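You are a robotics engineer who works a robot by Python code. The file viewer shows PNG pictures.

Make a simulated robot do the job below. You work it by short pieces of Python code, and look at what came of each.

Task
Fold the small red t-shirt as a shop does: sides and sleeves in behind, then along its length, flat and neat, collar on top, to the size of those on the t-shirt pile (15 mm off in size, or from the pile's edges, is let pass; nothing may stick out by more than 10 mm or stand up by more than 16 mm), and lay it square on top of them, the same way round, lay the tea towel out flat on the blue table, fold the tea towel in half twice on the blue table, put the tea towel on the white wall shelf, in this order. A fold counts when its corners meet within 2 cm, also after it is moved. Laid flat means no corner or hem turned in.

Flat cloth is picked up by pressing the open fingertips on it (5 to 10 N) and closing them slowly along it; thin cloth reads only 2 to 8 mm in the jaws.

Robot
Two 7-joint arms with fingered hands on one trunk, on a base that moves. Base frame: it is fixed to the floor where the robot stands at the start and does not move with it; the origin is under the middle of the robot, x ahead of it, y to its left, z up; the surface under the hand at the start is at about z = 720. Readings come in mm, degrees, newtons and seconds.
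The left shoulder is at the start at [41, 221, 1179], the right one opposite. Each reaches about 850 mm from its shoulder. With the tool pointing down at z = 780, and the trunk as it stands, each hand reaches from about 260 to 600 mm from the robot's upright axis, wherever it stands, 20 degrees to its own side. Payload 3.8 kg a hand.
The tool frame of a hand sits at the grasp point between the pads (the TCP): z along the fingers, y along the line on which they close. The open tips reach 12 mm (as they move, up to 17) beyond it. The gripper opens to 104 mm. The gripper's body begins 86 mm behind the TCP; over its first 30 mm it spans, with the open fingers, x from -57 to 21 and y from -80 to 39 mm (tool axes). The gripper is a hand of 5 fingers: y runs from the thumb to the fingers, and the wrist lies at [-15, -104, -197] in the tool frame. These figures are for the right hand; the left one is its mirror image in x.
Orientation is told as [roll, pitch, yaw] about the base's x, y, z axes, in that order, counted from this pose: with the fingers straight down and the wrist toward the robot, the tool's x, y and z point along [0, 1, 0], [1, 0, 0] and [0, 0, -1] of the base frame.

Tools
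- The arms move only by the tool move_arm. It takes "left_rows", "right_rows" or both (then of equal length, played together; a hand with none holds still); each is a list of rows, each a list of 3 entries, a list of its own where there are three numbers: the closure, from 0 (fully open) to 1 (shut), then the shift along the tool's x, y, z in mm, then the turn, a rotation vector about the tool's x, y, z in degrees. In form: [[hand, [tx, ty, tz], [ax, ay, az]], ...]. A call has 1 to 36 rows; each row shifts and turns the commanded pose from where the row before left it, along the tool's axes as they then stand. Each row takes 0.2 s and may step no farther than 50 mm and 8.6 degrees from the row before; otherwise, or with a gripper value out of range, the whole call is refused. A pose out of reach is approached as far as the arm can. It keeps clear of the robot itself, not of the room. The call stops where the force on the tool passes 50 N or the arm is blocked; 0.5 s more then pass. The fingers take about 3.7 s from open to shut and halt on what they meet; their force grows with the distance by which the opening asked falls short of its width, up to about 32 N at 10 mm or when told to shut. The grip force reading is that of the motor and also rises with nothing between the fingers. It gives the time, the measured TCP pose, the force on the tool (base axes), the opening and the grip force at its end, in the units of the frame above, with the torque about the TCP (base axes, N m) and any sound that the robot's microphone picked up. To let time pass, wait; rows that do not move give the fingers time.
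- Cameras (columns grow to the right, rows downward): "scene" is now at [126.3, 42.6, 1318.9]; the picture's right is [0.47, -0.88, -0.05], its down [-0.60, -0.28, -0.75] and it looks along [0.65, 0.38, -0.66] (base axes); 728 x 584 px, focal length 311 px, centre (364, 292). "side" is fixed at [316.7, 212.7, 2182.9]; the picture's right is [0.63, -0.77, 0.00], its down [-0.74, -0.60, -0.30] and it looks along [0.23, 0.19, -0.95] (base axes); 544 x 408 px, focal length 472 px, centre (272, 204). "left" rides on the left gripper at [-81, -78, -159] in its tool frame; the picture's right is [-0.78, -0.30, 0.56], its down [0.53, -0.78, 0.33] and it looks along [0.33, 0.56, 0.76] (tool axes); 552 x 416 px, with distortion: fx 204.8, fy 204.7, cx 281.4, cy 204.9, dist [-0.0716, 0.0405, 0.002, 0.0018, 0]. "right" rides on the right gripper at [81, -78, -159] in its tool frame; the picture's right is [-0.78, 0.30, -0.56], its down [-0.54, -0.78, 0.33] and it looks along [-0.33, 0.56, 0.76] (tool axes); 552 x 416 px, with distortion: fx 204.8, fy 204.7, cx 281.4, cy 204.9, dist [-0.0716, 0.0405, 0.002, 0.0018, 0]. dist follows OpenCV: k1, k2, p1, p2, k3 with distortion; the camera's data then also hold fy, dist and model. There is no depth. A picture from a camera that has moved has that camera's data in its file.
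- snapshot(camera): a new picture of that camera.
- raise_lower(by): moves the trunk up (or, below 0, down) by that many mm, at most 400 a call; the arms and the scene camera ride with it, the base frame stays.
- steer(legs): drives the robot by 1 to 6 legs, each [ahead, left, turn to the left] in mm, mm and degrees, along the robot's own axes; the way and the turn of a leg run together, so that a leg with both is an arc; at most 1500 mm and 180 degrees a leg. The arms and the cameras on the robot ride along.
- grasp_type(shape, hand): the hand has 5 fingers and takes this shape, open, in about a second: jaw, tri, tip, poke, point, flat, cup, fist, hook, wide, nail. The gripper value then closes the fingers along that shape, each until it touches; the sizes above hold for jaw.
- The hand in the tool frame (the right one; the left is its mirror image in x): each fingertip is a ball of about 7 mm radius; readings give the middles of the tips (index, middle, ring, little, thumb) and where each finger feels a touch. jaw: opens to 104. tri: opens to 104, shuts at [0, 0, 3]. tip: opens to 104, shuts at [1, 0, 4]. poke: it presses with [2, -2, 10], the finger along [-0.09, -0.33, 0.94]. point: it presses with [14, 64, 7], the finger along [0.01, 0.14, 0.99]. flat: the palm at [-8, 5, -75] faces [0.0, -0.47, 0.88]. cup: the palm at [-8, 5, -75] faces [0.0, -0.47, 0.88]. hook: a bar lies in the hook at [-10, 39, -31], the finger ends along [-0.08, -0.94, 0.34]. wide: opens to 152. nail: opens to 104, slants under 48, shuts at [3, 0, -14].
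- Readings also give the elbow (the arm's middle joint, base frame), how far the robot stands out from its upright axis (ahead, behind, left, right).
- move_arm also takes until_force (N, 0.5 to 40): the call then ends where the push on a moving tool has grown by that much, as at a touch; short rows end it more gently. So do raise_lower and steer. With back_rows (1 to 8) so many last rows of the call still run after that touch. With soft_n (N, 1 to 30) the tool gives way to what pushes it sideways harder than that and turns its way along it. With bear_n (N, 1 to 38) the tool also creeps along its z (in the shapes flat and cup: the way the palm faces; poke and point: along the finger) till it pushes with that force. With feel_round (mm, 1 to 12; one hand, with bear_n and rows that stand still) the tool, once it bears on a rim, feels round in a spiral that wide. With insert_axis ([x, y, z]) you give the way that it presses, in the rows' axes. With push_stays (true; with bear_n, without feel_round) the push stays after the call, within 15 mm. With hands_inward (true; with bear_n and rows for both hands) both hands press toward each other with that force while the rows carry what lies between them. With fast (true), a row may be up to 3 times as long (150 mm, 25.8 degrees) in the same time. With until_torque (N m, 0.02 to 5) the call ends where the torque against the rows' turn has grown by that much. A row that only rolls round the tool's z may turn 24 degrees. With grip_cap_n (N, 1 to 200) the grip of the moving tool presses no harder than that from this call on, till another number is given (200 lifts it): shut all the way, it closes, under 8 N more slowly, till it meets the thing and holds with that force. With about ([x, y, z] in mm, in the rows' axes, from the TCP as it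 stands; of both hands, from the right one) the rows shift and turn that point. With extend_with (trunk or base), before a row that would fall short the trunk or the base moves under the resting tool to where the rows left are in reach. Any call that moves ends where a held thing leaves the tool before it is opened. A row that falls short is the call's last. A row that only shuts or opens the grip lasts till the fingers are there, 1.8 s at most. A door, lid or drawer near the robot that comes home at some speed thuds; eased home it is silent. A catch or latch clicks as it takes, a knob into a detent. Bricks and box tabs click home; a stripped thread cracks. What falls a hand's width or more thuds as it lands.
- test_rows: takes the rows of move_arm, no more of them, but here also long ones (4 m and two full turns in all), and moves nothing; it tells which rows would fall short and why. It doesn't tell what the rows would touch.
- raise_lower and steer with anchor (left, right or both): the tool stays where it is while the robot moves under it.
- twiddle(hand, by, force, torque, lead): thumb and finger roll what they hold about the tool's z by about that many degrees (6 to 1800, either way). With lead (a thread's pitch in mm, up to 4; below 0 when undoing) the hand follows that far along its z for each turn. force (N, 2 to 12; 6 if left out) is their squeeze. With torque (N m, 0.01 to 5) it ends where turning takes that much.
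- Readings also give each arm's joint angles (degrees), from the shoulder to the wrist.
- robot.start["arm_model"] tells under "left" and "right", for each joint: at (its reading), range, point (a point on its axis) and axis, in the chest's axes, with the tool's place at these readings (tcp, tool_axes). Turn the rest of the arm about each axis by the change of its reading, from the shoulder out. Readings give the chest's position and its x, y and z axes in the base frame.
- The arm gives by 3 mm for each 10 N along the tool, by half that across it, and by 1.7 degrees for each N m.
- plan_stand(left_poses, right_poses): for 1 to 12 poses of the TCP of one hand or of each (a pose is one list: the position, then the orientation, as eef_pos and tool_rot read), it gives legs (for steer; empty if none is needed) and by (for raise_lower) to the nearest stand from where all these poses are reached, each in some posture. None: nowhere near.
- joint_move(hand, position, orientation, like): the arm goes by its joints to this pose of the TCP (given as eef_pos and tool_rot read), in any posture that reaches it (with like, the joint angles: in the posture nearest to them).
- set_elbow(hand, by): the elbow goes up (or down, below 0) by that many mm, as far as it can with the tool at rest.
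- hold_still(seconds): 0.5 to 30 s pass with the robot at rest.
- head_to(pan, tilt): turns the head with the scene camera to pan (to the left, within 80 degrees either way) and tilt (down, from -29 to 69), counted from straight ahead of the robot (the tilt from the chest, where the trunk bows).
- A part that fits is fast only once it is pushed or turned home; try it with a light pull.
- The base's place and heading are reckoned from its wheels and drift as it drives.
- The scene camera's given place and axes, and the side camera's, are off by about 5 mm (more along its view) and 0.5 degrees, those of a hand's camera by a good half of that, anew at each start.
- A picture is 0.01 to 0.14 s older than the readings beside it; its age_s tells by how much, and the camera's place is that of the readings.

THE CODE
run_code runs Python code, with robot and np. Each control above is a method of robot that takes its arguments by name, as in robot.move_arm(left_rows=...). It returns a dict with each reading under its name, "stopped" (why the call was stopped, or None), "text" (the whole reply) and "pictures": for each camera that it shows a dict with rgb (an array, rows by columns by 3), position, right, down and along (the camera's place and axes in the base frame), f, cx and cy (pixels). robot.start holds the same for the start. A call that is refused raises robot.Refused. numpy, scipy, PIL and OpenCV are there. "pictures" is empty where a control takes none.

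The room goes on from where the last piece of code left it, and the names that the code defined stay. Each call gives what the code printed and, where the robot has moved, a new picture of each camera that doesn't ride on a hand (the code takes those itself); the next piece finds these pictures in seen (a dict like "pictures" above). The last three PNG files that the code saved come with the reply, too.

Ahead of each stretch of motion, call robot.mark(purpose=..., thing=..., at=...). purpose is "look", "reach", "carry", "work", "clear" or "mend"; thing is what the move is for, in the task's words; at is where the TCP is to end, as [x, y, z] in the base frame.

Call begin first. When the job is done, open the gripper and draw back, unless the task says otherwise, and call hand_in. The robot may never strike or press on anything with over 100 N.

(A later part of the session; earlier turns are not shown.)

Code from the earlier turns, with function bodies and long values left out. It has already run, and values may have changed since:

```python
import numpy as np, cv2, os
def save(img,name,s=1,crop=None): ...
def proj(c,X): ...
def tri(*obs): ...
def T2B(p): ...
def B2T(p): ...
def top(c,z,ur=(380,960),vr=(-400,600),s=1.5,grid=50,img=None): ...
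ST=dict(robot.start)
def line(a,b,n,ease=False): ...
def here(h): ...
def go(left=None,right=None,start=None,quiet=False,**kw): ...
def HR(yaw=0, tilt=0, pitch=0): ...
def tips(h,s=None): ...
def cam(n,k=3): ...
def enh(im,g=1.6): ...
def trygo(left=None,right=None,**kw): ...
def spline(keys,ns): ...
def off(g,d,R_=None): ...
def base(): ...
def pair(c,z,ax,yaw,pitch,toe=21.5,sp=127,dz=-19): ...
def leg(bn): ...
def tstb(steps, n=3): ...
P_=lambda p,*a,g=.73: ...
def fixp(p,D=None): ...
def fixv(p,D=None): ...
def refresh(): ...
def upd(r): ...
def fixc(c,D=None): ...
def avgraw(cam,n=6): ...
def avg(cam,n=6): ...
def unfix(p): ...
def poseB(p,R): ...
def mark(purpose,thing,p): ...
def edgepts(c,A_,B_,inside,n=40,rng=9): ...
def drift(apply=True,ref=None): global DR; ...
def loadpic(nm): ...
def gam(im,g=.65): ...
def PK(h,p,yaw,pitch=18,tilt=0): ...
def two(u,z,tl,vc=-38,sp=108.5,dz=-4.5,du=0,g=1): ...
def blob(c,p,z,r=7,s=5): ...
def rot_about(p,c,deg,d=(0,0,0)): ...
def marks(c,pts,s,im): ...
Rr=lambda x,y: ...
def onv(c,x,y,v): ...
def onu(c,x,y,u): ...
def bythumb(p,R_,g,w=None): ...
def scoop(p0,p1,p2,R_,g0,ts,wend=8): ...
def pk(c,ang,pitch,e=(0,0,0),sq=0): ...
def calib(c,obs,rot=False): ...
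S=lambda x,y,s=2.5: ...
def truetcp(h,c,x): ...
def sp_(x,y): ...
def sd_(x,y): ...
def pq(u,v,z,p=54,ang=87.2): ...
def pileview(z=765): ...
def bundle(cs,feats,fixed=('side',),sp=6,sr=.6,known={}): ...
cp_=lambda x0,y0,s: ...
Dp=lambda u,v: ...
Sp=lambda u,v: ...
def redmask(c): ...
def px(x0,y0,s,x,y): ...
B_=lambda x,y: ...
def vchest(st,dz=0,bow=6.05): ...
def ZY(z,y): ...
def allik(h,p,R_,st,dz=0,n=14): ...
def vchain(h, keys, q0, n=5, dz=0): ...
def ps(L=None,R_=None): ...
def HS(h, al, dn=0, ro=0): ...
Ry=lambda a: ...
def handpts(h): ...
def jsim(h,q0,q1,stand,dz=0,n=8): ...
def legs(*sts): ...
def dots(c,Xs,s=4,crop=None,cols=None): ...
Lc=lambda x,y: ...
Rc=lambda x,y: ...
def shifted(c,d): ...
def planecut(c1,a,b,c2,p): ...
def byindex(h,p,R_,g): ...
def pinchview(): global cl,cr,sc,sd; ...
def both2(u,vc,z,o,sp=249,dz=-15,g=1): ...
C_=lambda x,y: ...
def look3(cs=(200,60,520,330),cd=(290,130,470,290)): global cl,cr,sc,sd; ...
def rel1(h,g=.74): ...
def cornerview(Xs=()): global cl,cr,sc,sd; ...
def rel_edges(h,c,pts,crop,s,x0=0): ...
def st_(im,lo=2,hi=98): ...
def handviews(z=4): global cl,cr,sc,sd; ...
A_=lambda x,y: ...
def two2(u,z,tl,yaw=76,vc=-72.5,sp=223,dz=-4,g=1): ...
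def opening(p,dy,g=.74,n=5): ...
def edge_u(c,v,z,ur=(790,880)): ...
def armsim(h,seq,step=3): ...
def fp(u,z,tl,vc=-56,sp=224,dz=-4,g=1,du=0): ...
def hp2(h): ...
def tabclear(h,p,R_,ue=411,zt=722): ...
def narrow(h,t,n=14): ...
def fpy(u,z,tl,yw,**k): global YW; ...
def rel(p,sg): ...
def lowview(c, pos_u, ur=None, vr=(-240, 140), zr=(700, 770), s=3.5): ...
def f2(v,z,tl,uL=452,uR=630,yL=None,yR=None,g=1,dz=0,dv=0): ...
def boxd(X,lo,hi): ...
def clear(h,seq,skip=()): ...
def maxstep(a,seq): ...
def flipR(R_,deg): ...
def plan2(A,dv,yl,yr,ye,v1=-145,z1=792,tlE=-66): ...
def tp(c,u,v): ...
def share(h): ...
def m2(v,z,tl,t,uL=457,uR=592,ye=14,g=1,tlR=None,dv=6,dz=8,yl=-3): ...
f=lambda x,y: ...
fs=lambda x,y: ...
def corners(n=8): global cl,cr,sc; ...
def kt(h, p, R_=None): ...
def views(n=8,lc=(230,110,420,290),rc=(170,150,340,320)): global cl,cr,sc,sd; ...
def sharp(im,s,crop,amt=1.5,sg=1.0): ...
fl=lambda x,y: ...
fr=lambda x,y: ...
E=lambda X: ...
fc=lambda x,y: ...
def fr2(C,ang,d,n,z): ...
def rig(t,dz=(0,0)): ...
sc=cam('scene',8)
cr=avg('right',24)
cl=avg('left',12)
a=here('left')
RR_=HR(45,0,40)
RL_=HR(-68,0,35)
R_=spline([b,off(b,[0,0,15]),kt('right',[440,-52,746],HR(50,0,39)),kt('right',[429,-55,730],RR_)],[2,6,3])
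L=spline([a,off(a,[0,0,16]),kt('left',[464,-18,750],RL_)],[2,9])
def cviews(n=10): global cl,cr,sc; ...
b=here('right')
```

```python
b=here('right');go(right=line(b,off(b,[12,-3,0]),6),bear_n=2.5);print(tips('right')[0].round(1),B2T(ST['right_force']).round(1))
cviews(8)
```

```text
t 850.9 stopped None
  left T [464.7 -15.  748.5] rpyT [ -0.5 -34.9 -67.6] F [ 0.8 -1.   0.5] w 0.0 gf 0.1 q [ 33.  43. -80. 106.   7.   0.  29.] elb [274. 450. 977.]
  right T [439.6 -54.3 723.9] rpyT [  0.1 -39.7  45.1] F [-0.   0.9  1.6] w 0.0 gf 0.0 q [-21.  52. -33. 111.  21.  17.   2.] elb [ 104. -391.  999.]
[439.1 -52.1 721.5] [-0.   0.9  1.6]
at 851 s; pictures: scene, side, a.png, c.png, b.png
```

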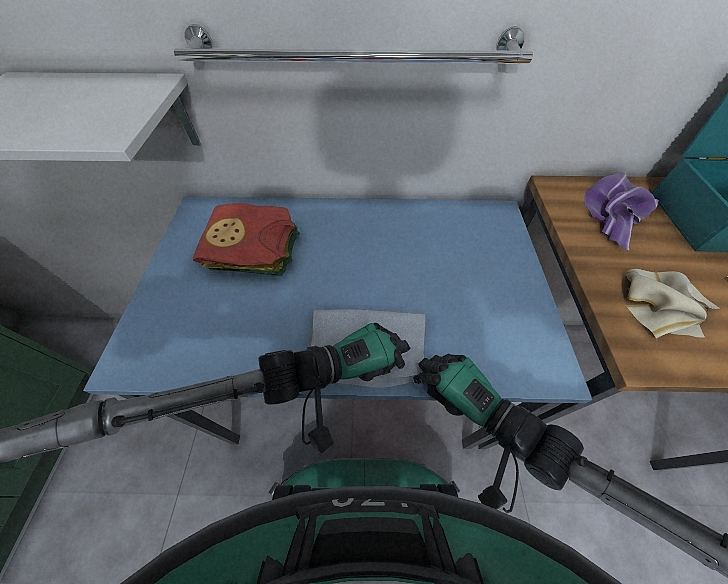

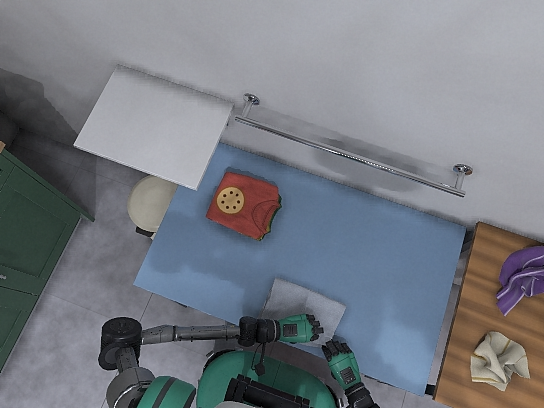

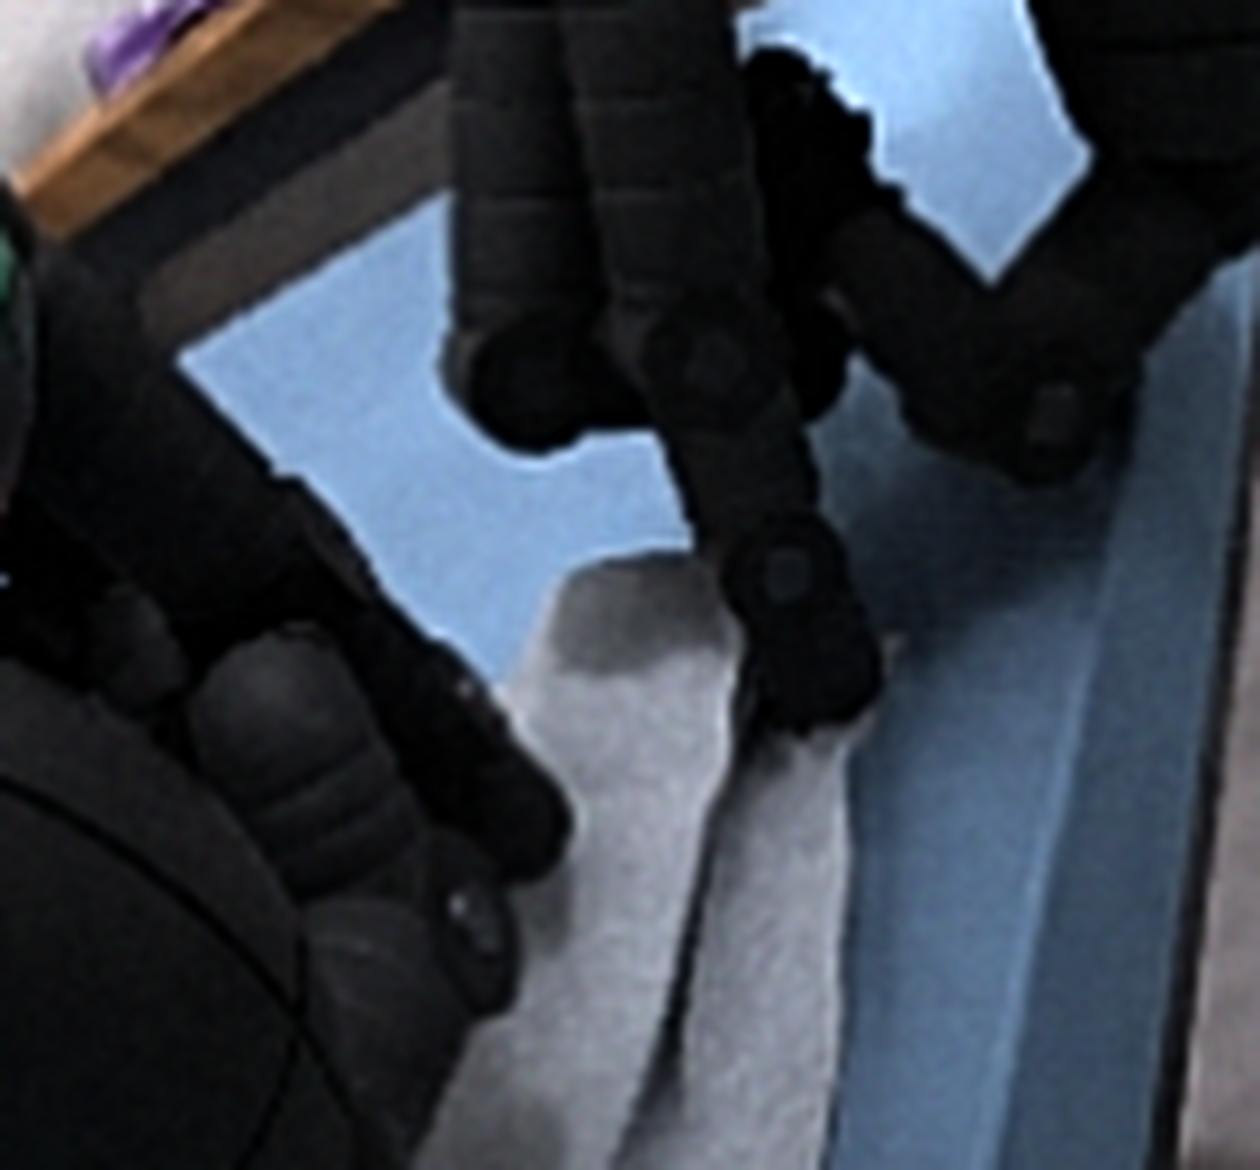

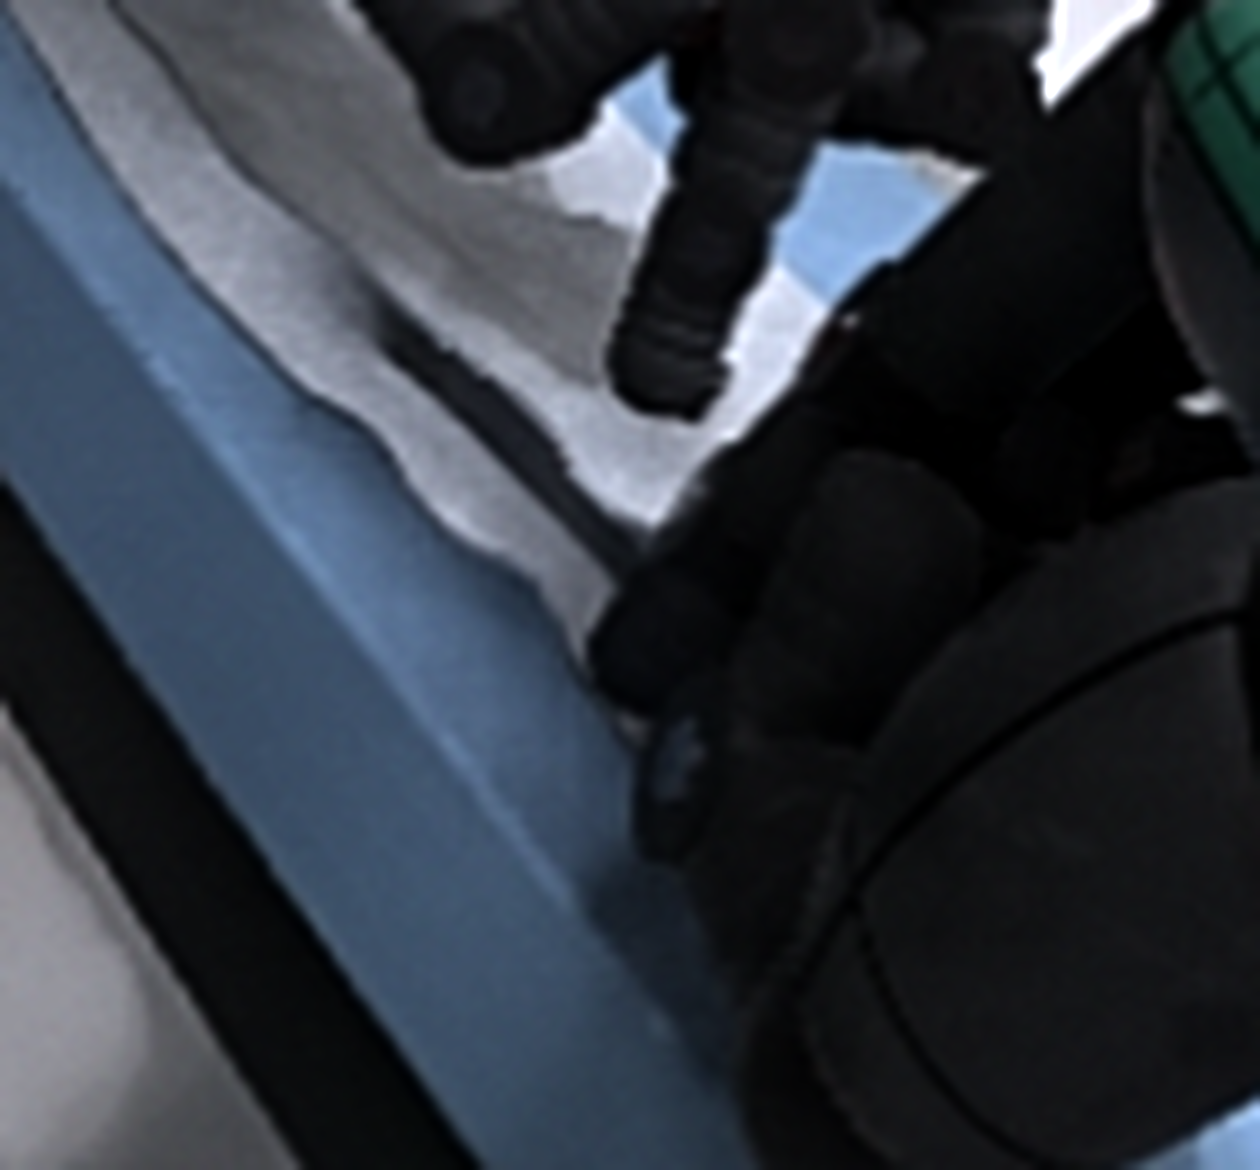

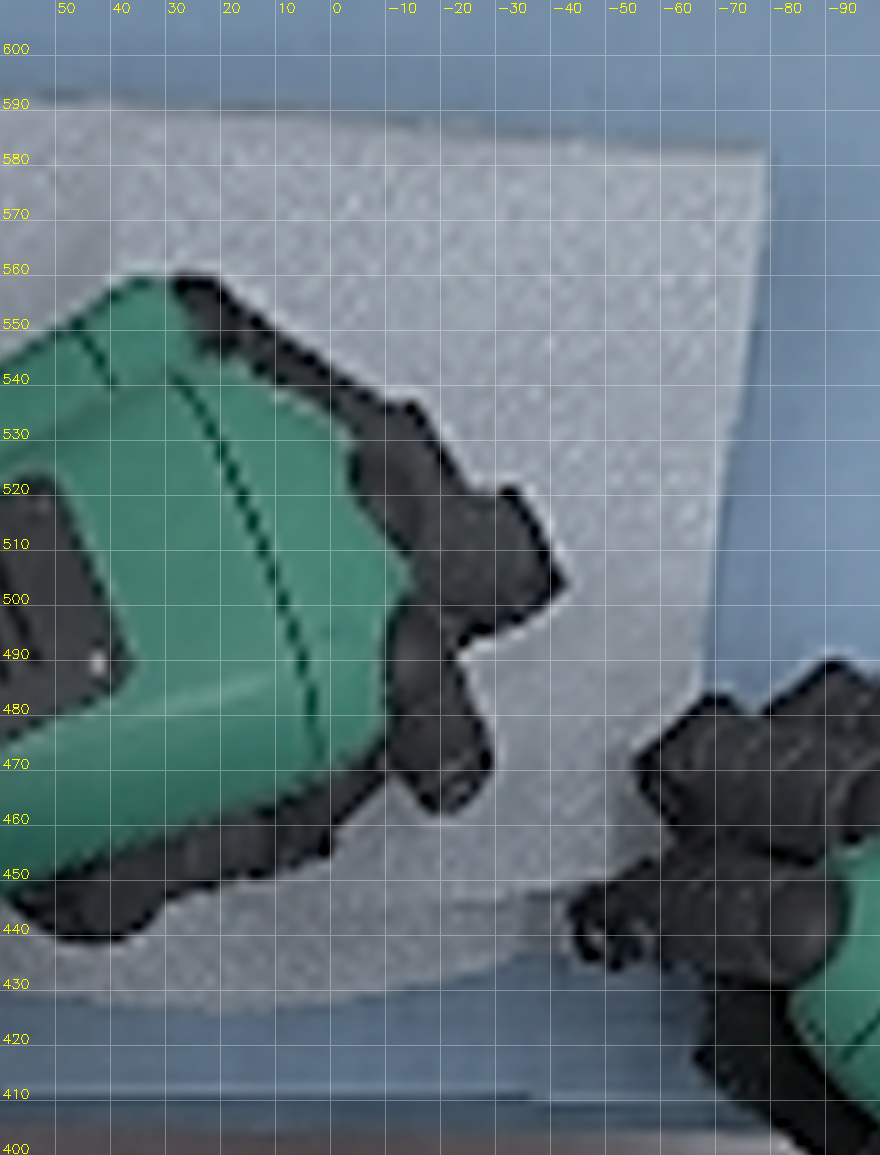

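```python
def hh(l_,r_):
    A=hp2('left');B=hp2('right');X=l_[0]+A[:,:3]@l_[1].T;Y=r_[0]+B[:,:3]@r_[1].T
    D=np.linalg.norm(X[:,None]-Y[None],axis=2)-A[:,3][:,None]-B[:,3][None];i,j=np.unravel_index(D.argmin(),D.shape);return round(D.min(),1),int(i),int(j)
b=here('right')
for yw in (-68,-60,-52):
    print(yw,hh(kt('left',[459,-36,731],HR(yw,0,35)),b))
print(tips('left').round(0),tips('right').round(0))
```

```text
-68 (np.float64(3.0), 2, 2)
-60 (np.float64(3.7), 2, 2)
-52 (np.float64(4.4), 2, 2)
[[463. -17. 745.]
 [462.  16. 784.]
 [474.  30. 790.]
 [484.  37. 793.]
 [449.   8. 780.]] [[ 439.  -52.  722.]
 [ 424.  -84.  758.]
 [ 428. -100.  761.]
 [ 434. -112.  766.]
 [ 416.  -70.  753.]]
at 851 s; pictures: none, as the robot has not moved
```

```python
fl=lambda x,y:(cl,*px(230,150,9,x,y));fr=lambda x,y:(cr,*px(200,170,9,x,y))
def tps(c,u,v,z): return (c,*proj(c,T2B([u,v,z])))
for n,o in [('Rmid',(fl(530,390),tps(sc,472,-64,726))),('Lmid',(fr(990,120),tps(sc,505,-32,726))),('Rtip',(fl(820,675),tps(sc,443,-51,726))),('Ltip',(fr(670,370),tps(sc,468,-20,726))),('Rpip',(fl(715,360),tps(sc,443,-63,726)))]:
    X,e=tri(*o);print(n,B2T(X).round(0),e)
```

```text
Rmid [453. -54. 777.] [0.4, 0.4]
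Lmid [480. -24. 782.] [0.1, 0.1]
Rtip [442. -49. 732.] [1.4, 1.4]
Ltip [465. -19. 734.] [0.2, 0.2]
Rpip [430. -53. 771.] [1.8, 1.8]
at 851 s; pictures: none, as the robot has not moved
```

```python
a=here('left');RL_=HR(-64,0,35)
mark('work','tea towel: pin the corners',[459,-33,733])
L=spline([a,kt('left',[458,-31,744],RL_),kt('left',[459,-32,732],RL_)],[3,4])
go(L,quiet=True);print(tips('left')[0].round(1),B2T(ST['left_force']).round(1))
a=here('left');go([a]*4,bear_n=5,push_stays=True);print(tips('left')[0].round(1),tips('right')[0].round(1))
cviews(8)
```

```text
[456.7 -33.6 734.1] [ 1.1 -0.8  1.9]
t 854.1 stopped None
  left T [459.8 -31.4 734.2] rpyT [ -0.1 -35.2 -63.9] F [ 0.8 -0.9  3.1] w 0.0 gf 0.0 q [ 23.  38. -72. 104.   3.  -2.  26.] elb [244. 429. 948.]
  right T [439.8 -54.2 724.9] rpyT [  0.1 -39.8  45.1] F [-0.4  0.3  4.4] w 0.0 gf 0.1 q [-21.  52. -32. 112.  21.  17.   2.] elb [ 104. -391. 1000.]
[459.8 -36.  732.3] [434.8 -54.9 720. ]
at 854 s; pictures: scene, side, a.png, c.png, b.png
```

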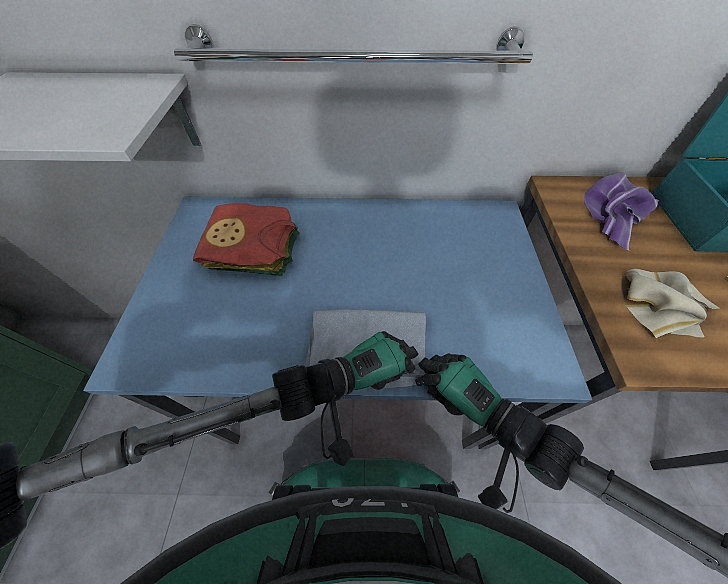

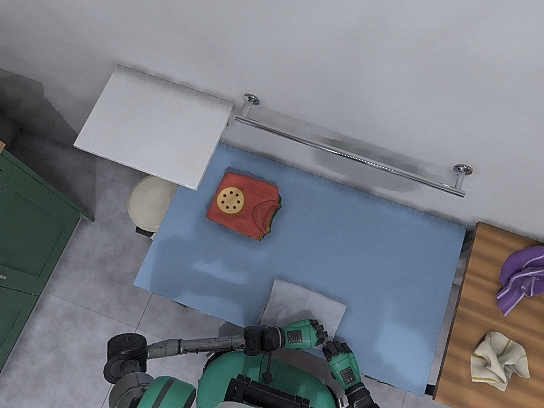

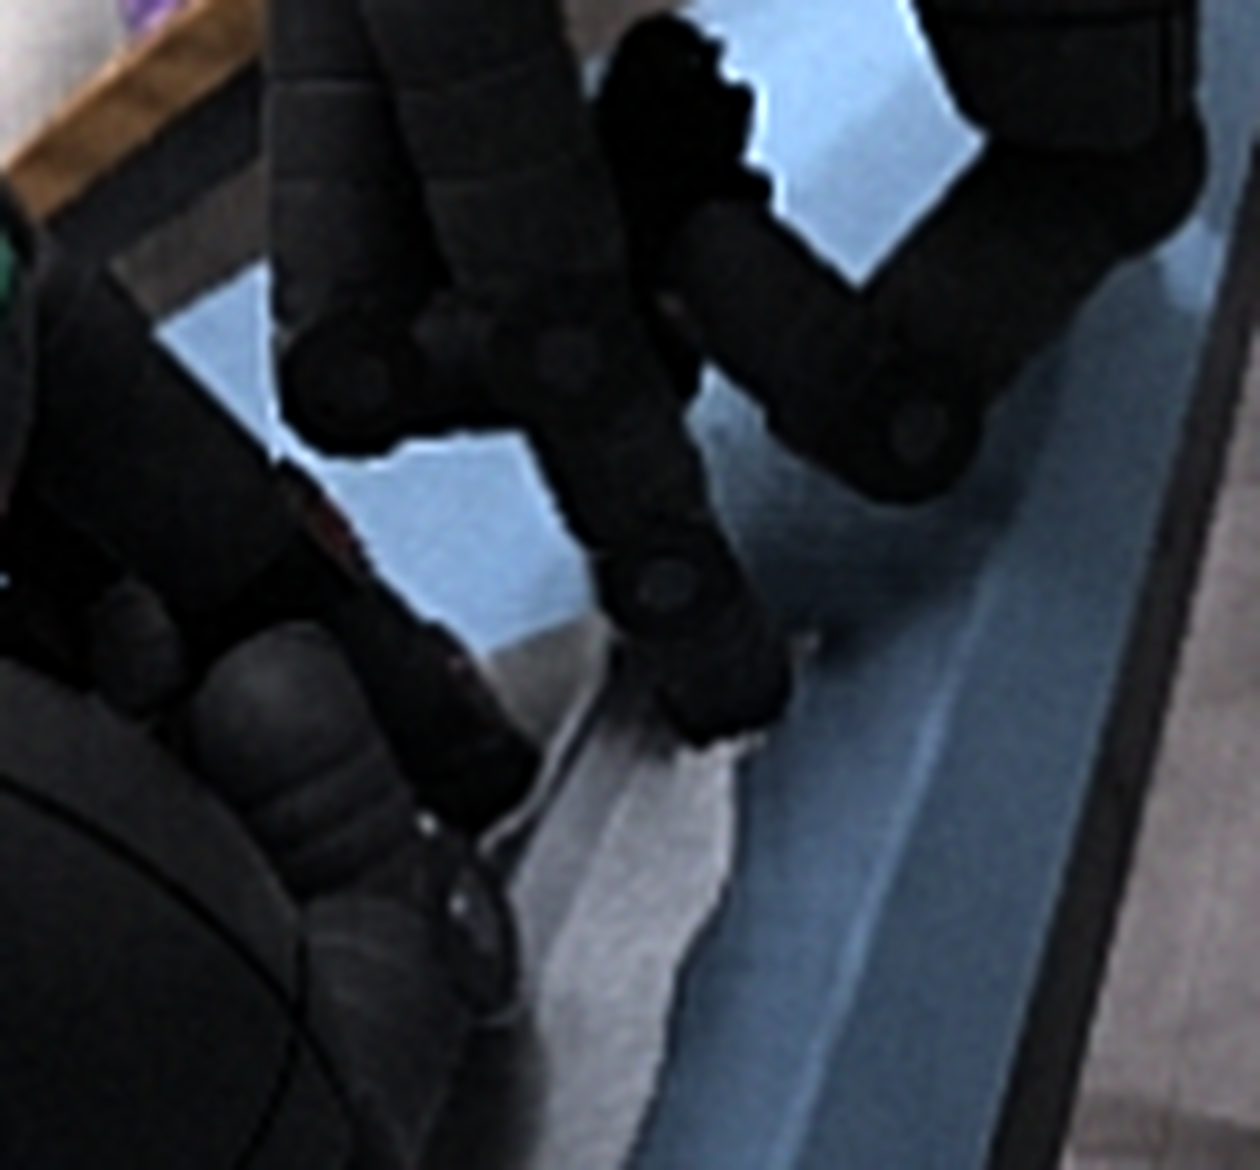

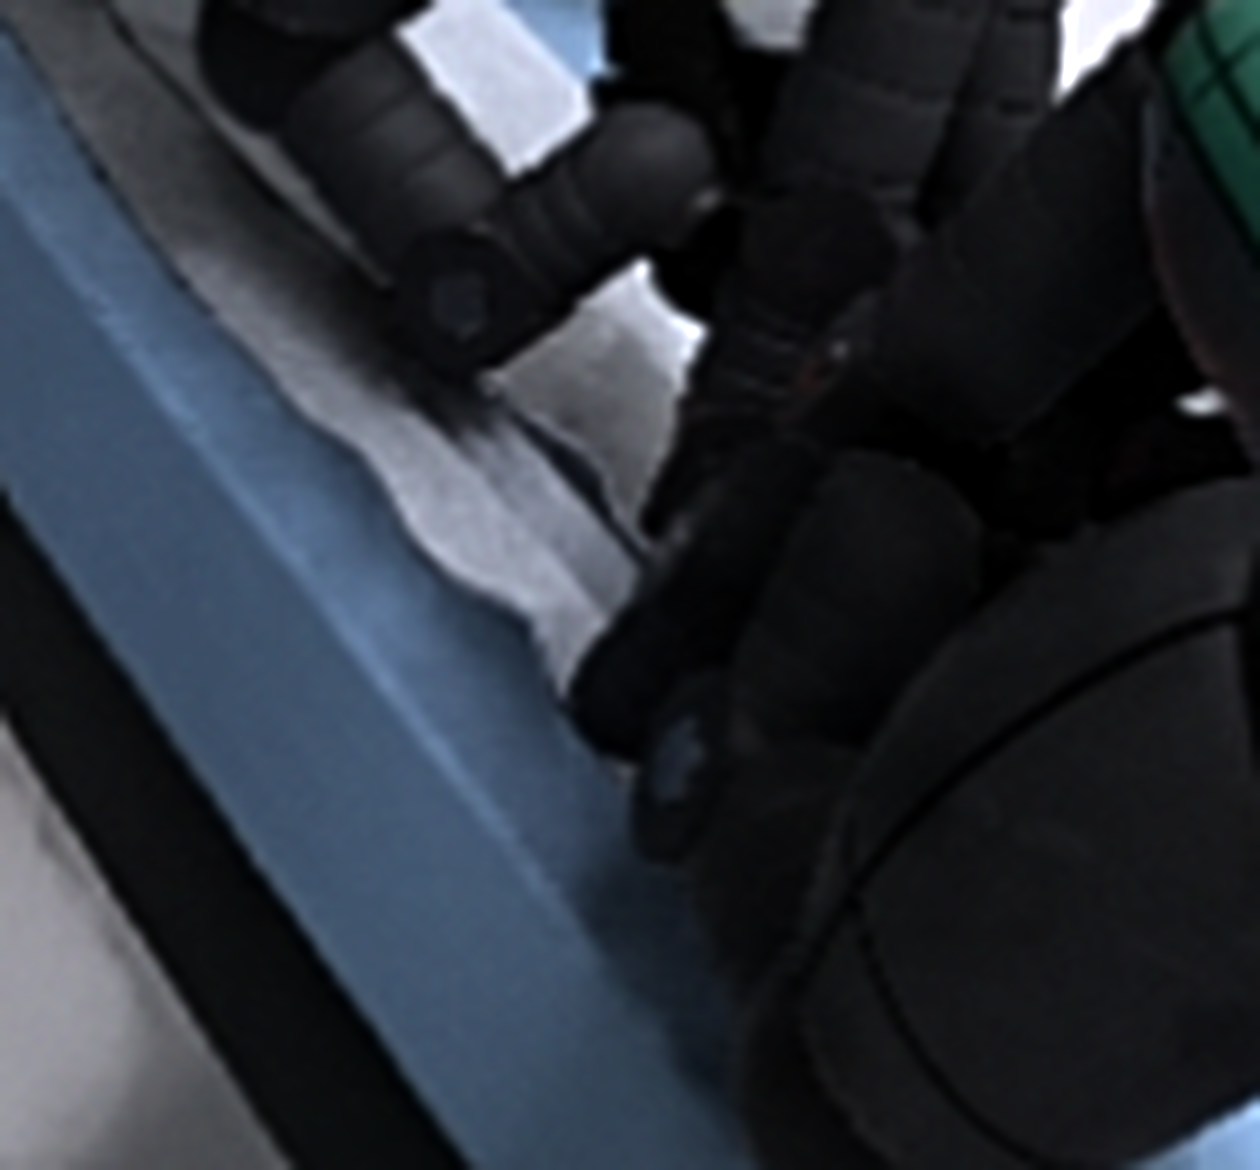

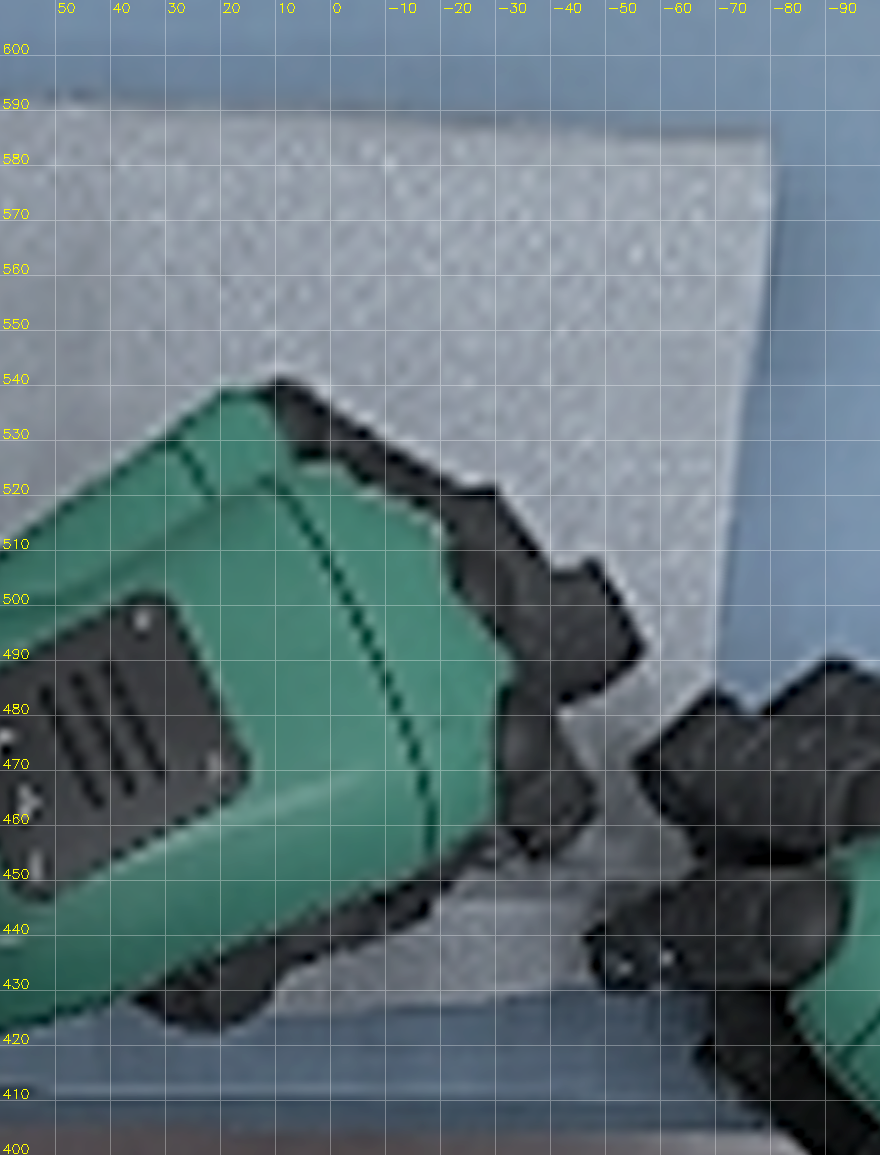

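```python
b=here('right');RR_=HR(68,0,34)
R_=spline([b,off(b,[-2,-5,16]),kt('right',[455,-92,750],HR(55,0,38)),kt('right',[505,-82,748],RR_)],[2,4,5])
print(clear('right',R_),maxstep(b,R_))
mark('reach','tea towel: hem of the top layer',R_[-1][0])
r=trygo(right=R_)
cr=avg('right',16);cl=avg('left',10);sc=cam('scene',8)
save(sharp(cr['rgb'],9,(160,130,310,270),.7),'c.png');save(sharp(cl['rgb'],9,(250,170,370,280),.6),'a.png')
save(enh(top(sc,726,(400,610),(-100,60),5.5,10),1.2),'b.png')
```

```text
{'wood': (39, 7, 11), 'table': (-4, 0, 1)} (np.float64(12.7), np.float64(2.7))
t 856.7 stopped None
  left T [460.8 -32.4 734.1] rpyT [ -0.1 -35.3 -63.9] F [ 1.4 -1.8  5.6] w 0.0 gf 0.0 q [ 23.  38. -72. 104.   3.  -2.  26.] elb [245. 428. 948.]
  right T [510.1 -78.7 751.4] rpyT [  0.4 -34.1  67.6] F [-0.3  0.5  0.6] w 0.0 gf 0.1 q [ 30.  66. -70. 101. -10.  28.  52.] elb [ 240. -425. 1054.]
at 857 s; pictures: scene, side, c.png, a.png, b.png
```

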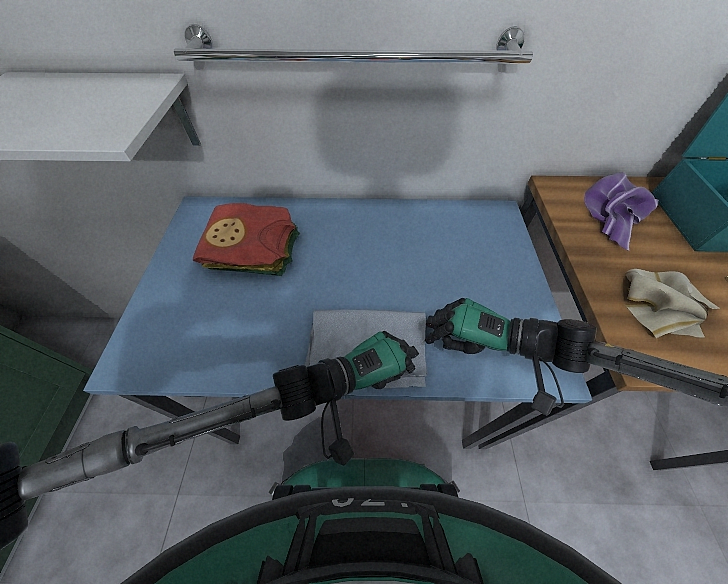

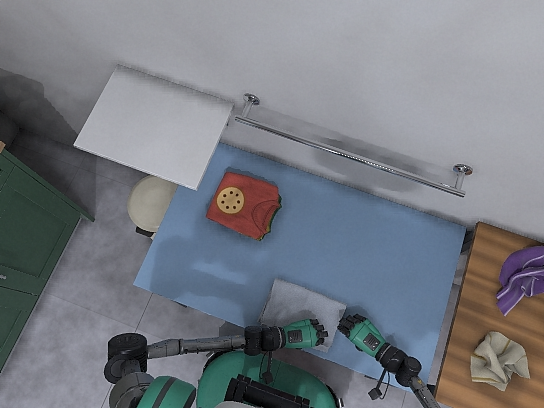

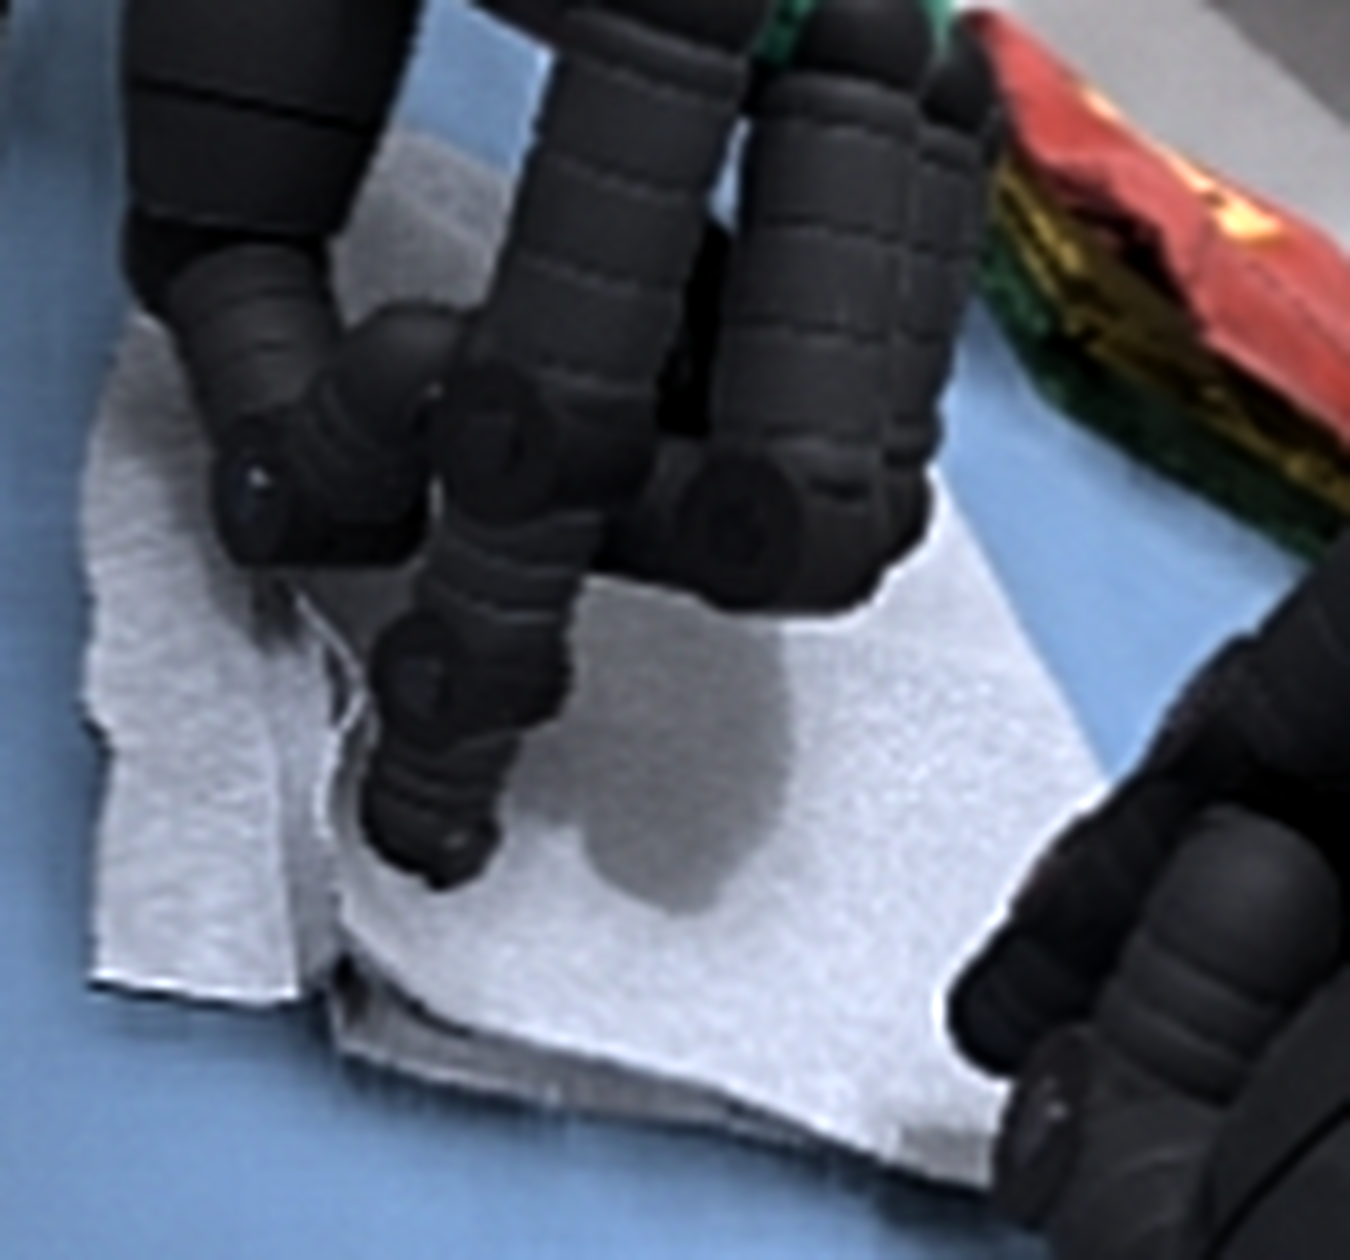

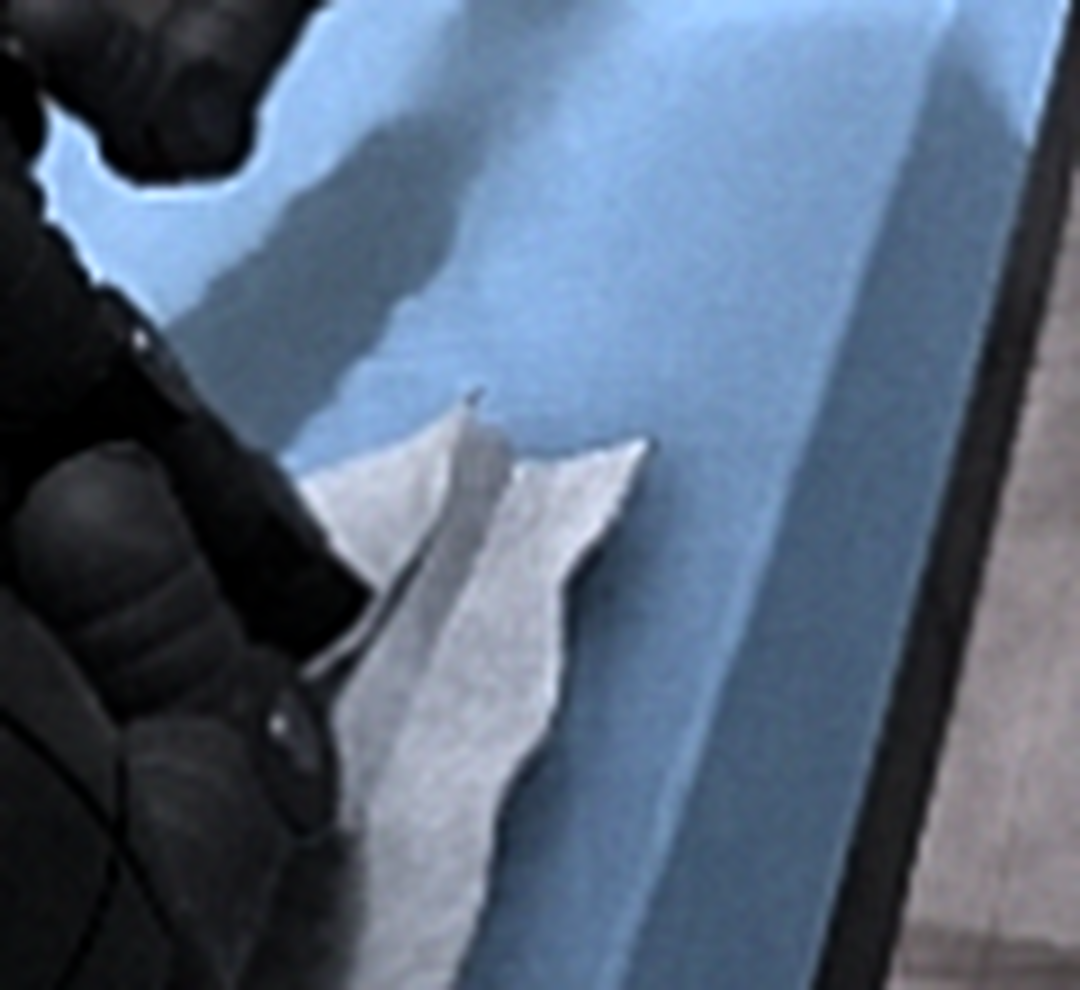

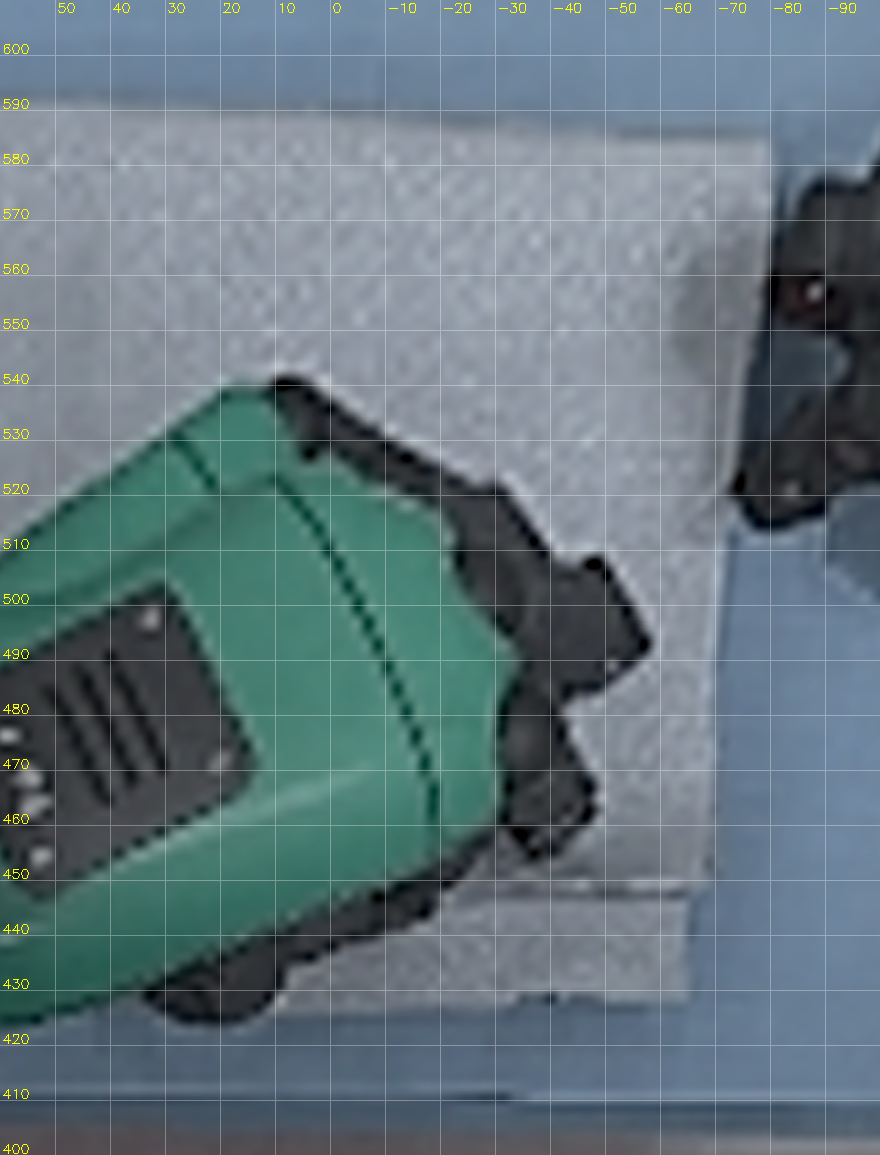

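```python
print(base(),{k:v for k,v in ST.items() if 'stands' in k or 'out' in k})
for st in [tuple(base()),(70,50,0),(20,50,0),(-20,50,0)]:
  for yw in (30,45):
    steps=[(st,PK('left',[480,0,760],-60,35),P_([370,-110,760],yw+5,0,55)),
           (st,PK('left',[450,-20,750],-60,35),P_([396,-55,712],yw,0,68)),
           (st,PK('left',[445,-42,722],-60,35),P_([420,-55,740],yw,0,58)),
           (st,PK('left',[520,-42,722],-60,35),P_([420,-55,740],yw,0,58)),
           (st,P_([350,190,760],-yw,0,55),P_([350,-90,720],yw,0,68)),
           (st,P_([380,140,700],-yw,0,68),P_([380,-45,700],yw,0,68))]
    print(np.round(st),yw,tstb(steps,4)[:420])
```

```text
[126.47909533  49.7239215    0.49528062] {'stands out': [430.0, 350.0, 450.0, 550.0], "left joints allow a turn about the tool's z of": [270.0, -50.0], "right joints allow a turn about the tool's z of": [120.0, -230.0]}
[126.  50.   0.] 30 left hand would fall short: row 20, 21, 22, 23, 24 (row 20: the arm would meet the robot's body; short by 13.0 mm and 2.0 degrees; the last pose is in reach with the trunk moved by -200.0 mm; with extend_with the robot looks for a place from which the rows are in reach)
right hand would fall short: row 7, 8, 9, 10, 11, 19, 20, 21, 22, 23, 24 (row 7: the arm would meet the robot's body; short by 7.0 mm and 1.0 degrees
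[126.  50.   0.] 45 left hand would fall short: row 22, 23, 24 (row 22: the arm would meet the robot's body; short by 18.0 mm and 3.0 degrees; the last pose is in reach with the trunk moved by -100.0 mm; with extend_with the robot looks for a place from which the rows are in reach)
[70 50  0] 30 left hand would fall short: row 24 (row 24: the arm would meet the robot's body; short by 21.0 mm and 3.0 degrees; the last pose is in reach with the trunk moved by -200.0 mm; with extend_with the robot looks for a place from which the rows are in reach)
right hand would fall short: row 24 (row 24: the arm would meet the robot's body; short by 13.0 mm and 0.0 degrees; the last pose is in reach with the trunk moved by
[70 50  0] 45 every row is in reach
[20 50  0] 30 every row is in reach
[20 50  0] 45 every row is in reach
[-20  50   0] 30 every row is in reach
[-20  50   0] 45 every row is in reach
at 857 s; pictures: scene, side
```

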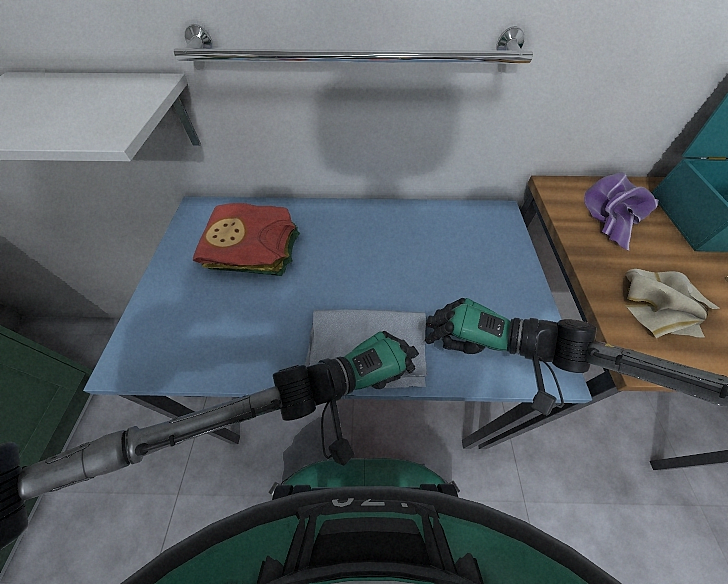

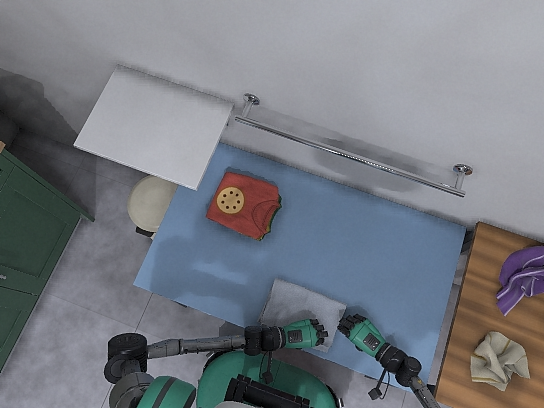

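```python
a=here('left');b=here('right');RL_=HR(-58,0,33)
L=spline([a,off(a,[0,0,16]),kt('left',[500,38,748],RL_),kt('left',[508,48,731.5],RL_)],[3,6,3])
R_=spline([b,P_([440,-115,780],58,0,45),P_([365,-112,760],47,0,62)],[6,6])
print(clear('left',L),clear('right',R_),maxstep(a,L),maxstep(b,R_))
mark('reach','tea towel: slide the pack to the edge',L[-1][0])
r=trygo(L,R_)
print(tips('left')[0].round(1))
cr=avg('right',12);sc=cam('scene',8)
save(sharp(cr['rgb'],9,(190,130,330,260),.7),'c.png')
save(enh(top(sc,726,(400,610),(-100,190),4,10),1.2),'b.png')
```

```text
{'table': (-2, 11, 1)} {'wood': (17, 3, 11), 'table': (19, 0, 1)} (np.float64(19.4), np.float64(1.1)) (np.float64(17.1), np.float64(3.4))
t 859.7 stopped None
  left T [508.9  51.  733.9] rpyT [  0.1 -33.1 -58. ] F [-0.4 -0.3  5.4] w 0.0 gf 0.0 q [ 24.  47. -68. 105.   7.   1.  29.] elb [243. 467. 979.]
  right T [ 364.6 -113.7  759.8] rpyT [ -0.4 -62.   47.4] F [-0.7  0.7  0.6] w 0.0 gf 0.1 q [-20.  64. -49. 101.  31.  64.  -7.] elb [ 124. -425. 1042.]
[507.6  48.3 731.4]
at 860 s; pictures: scene, side, c.png, b.png
```

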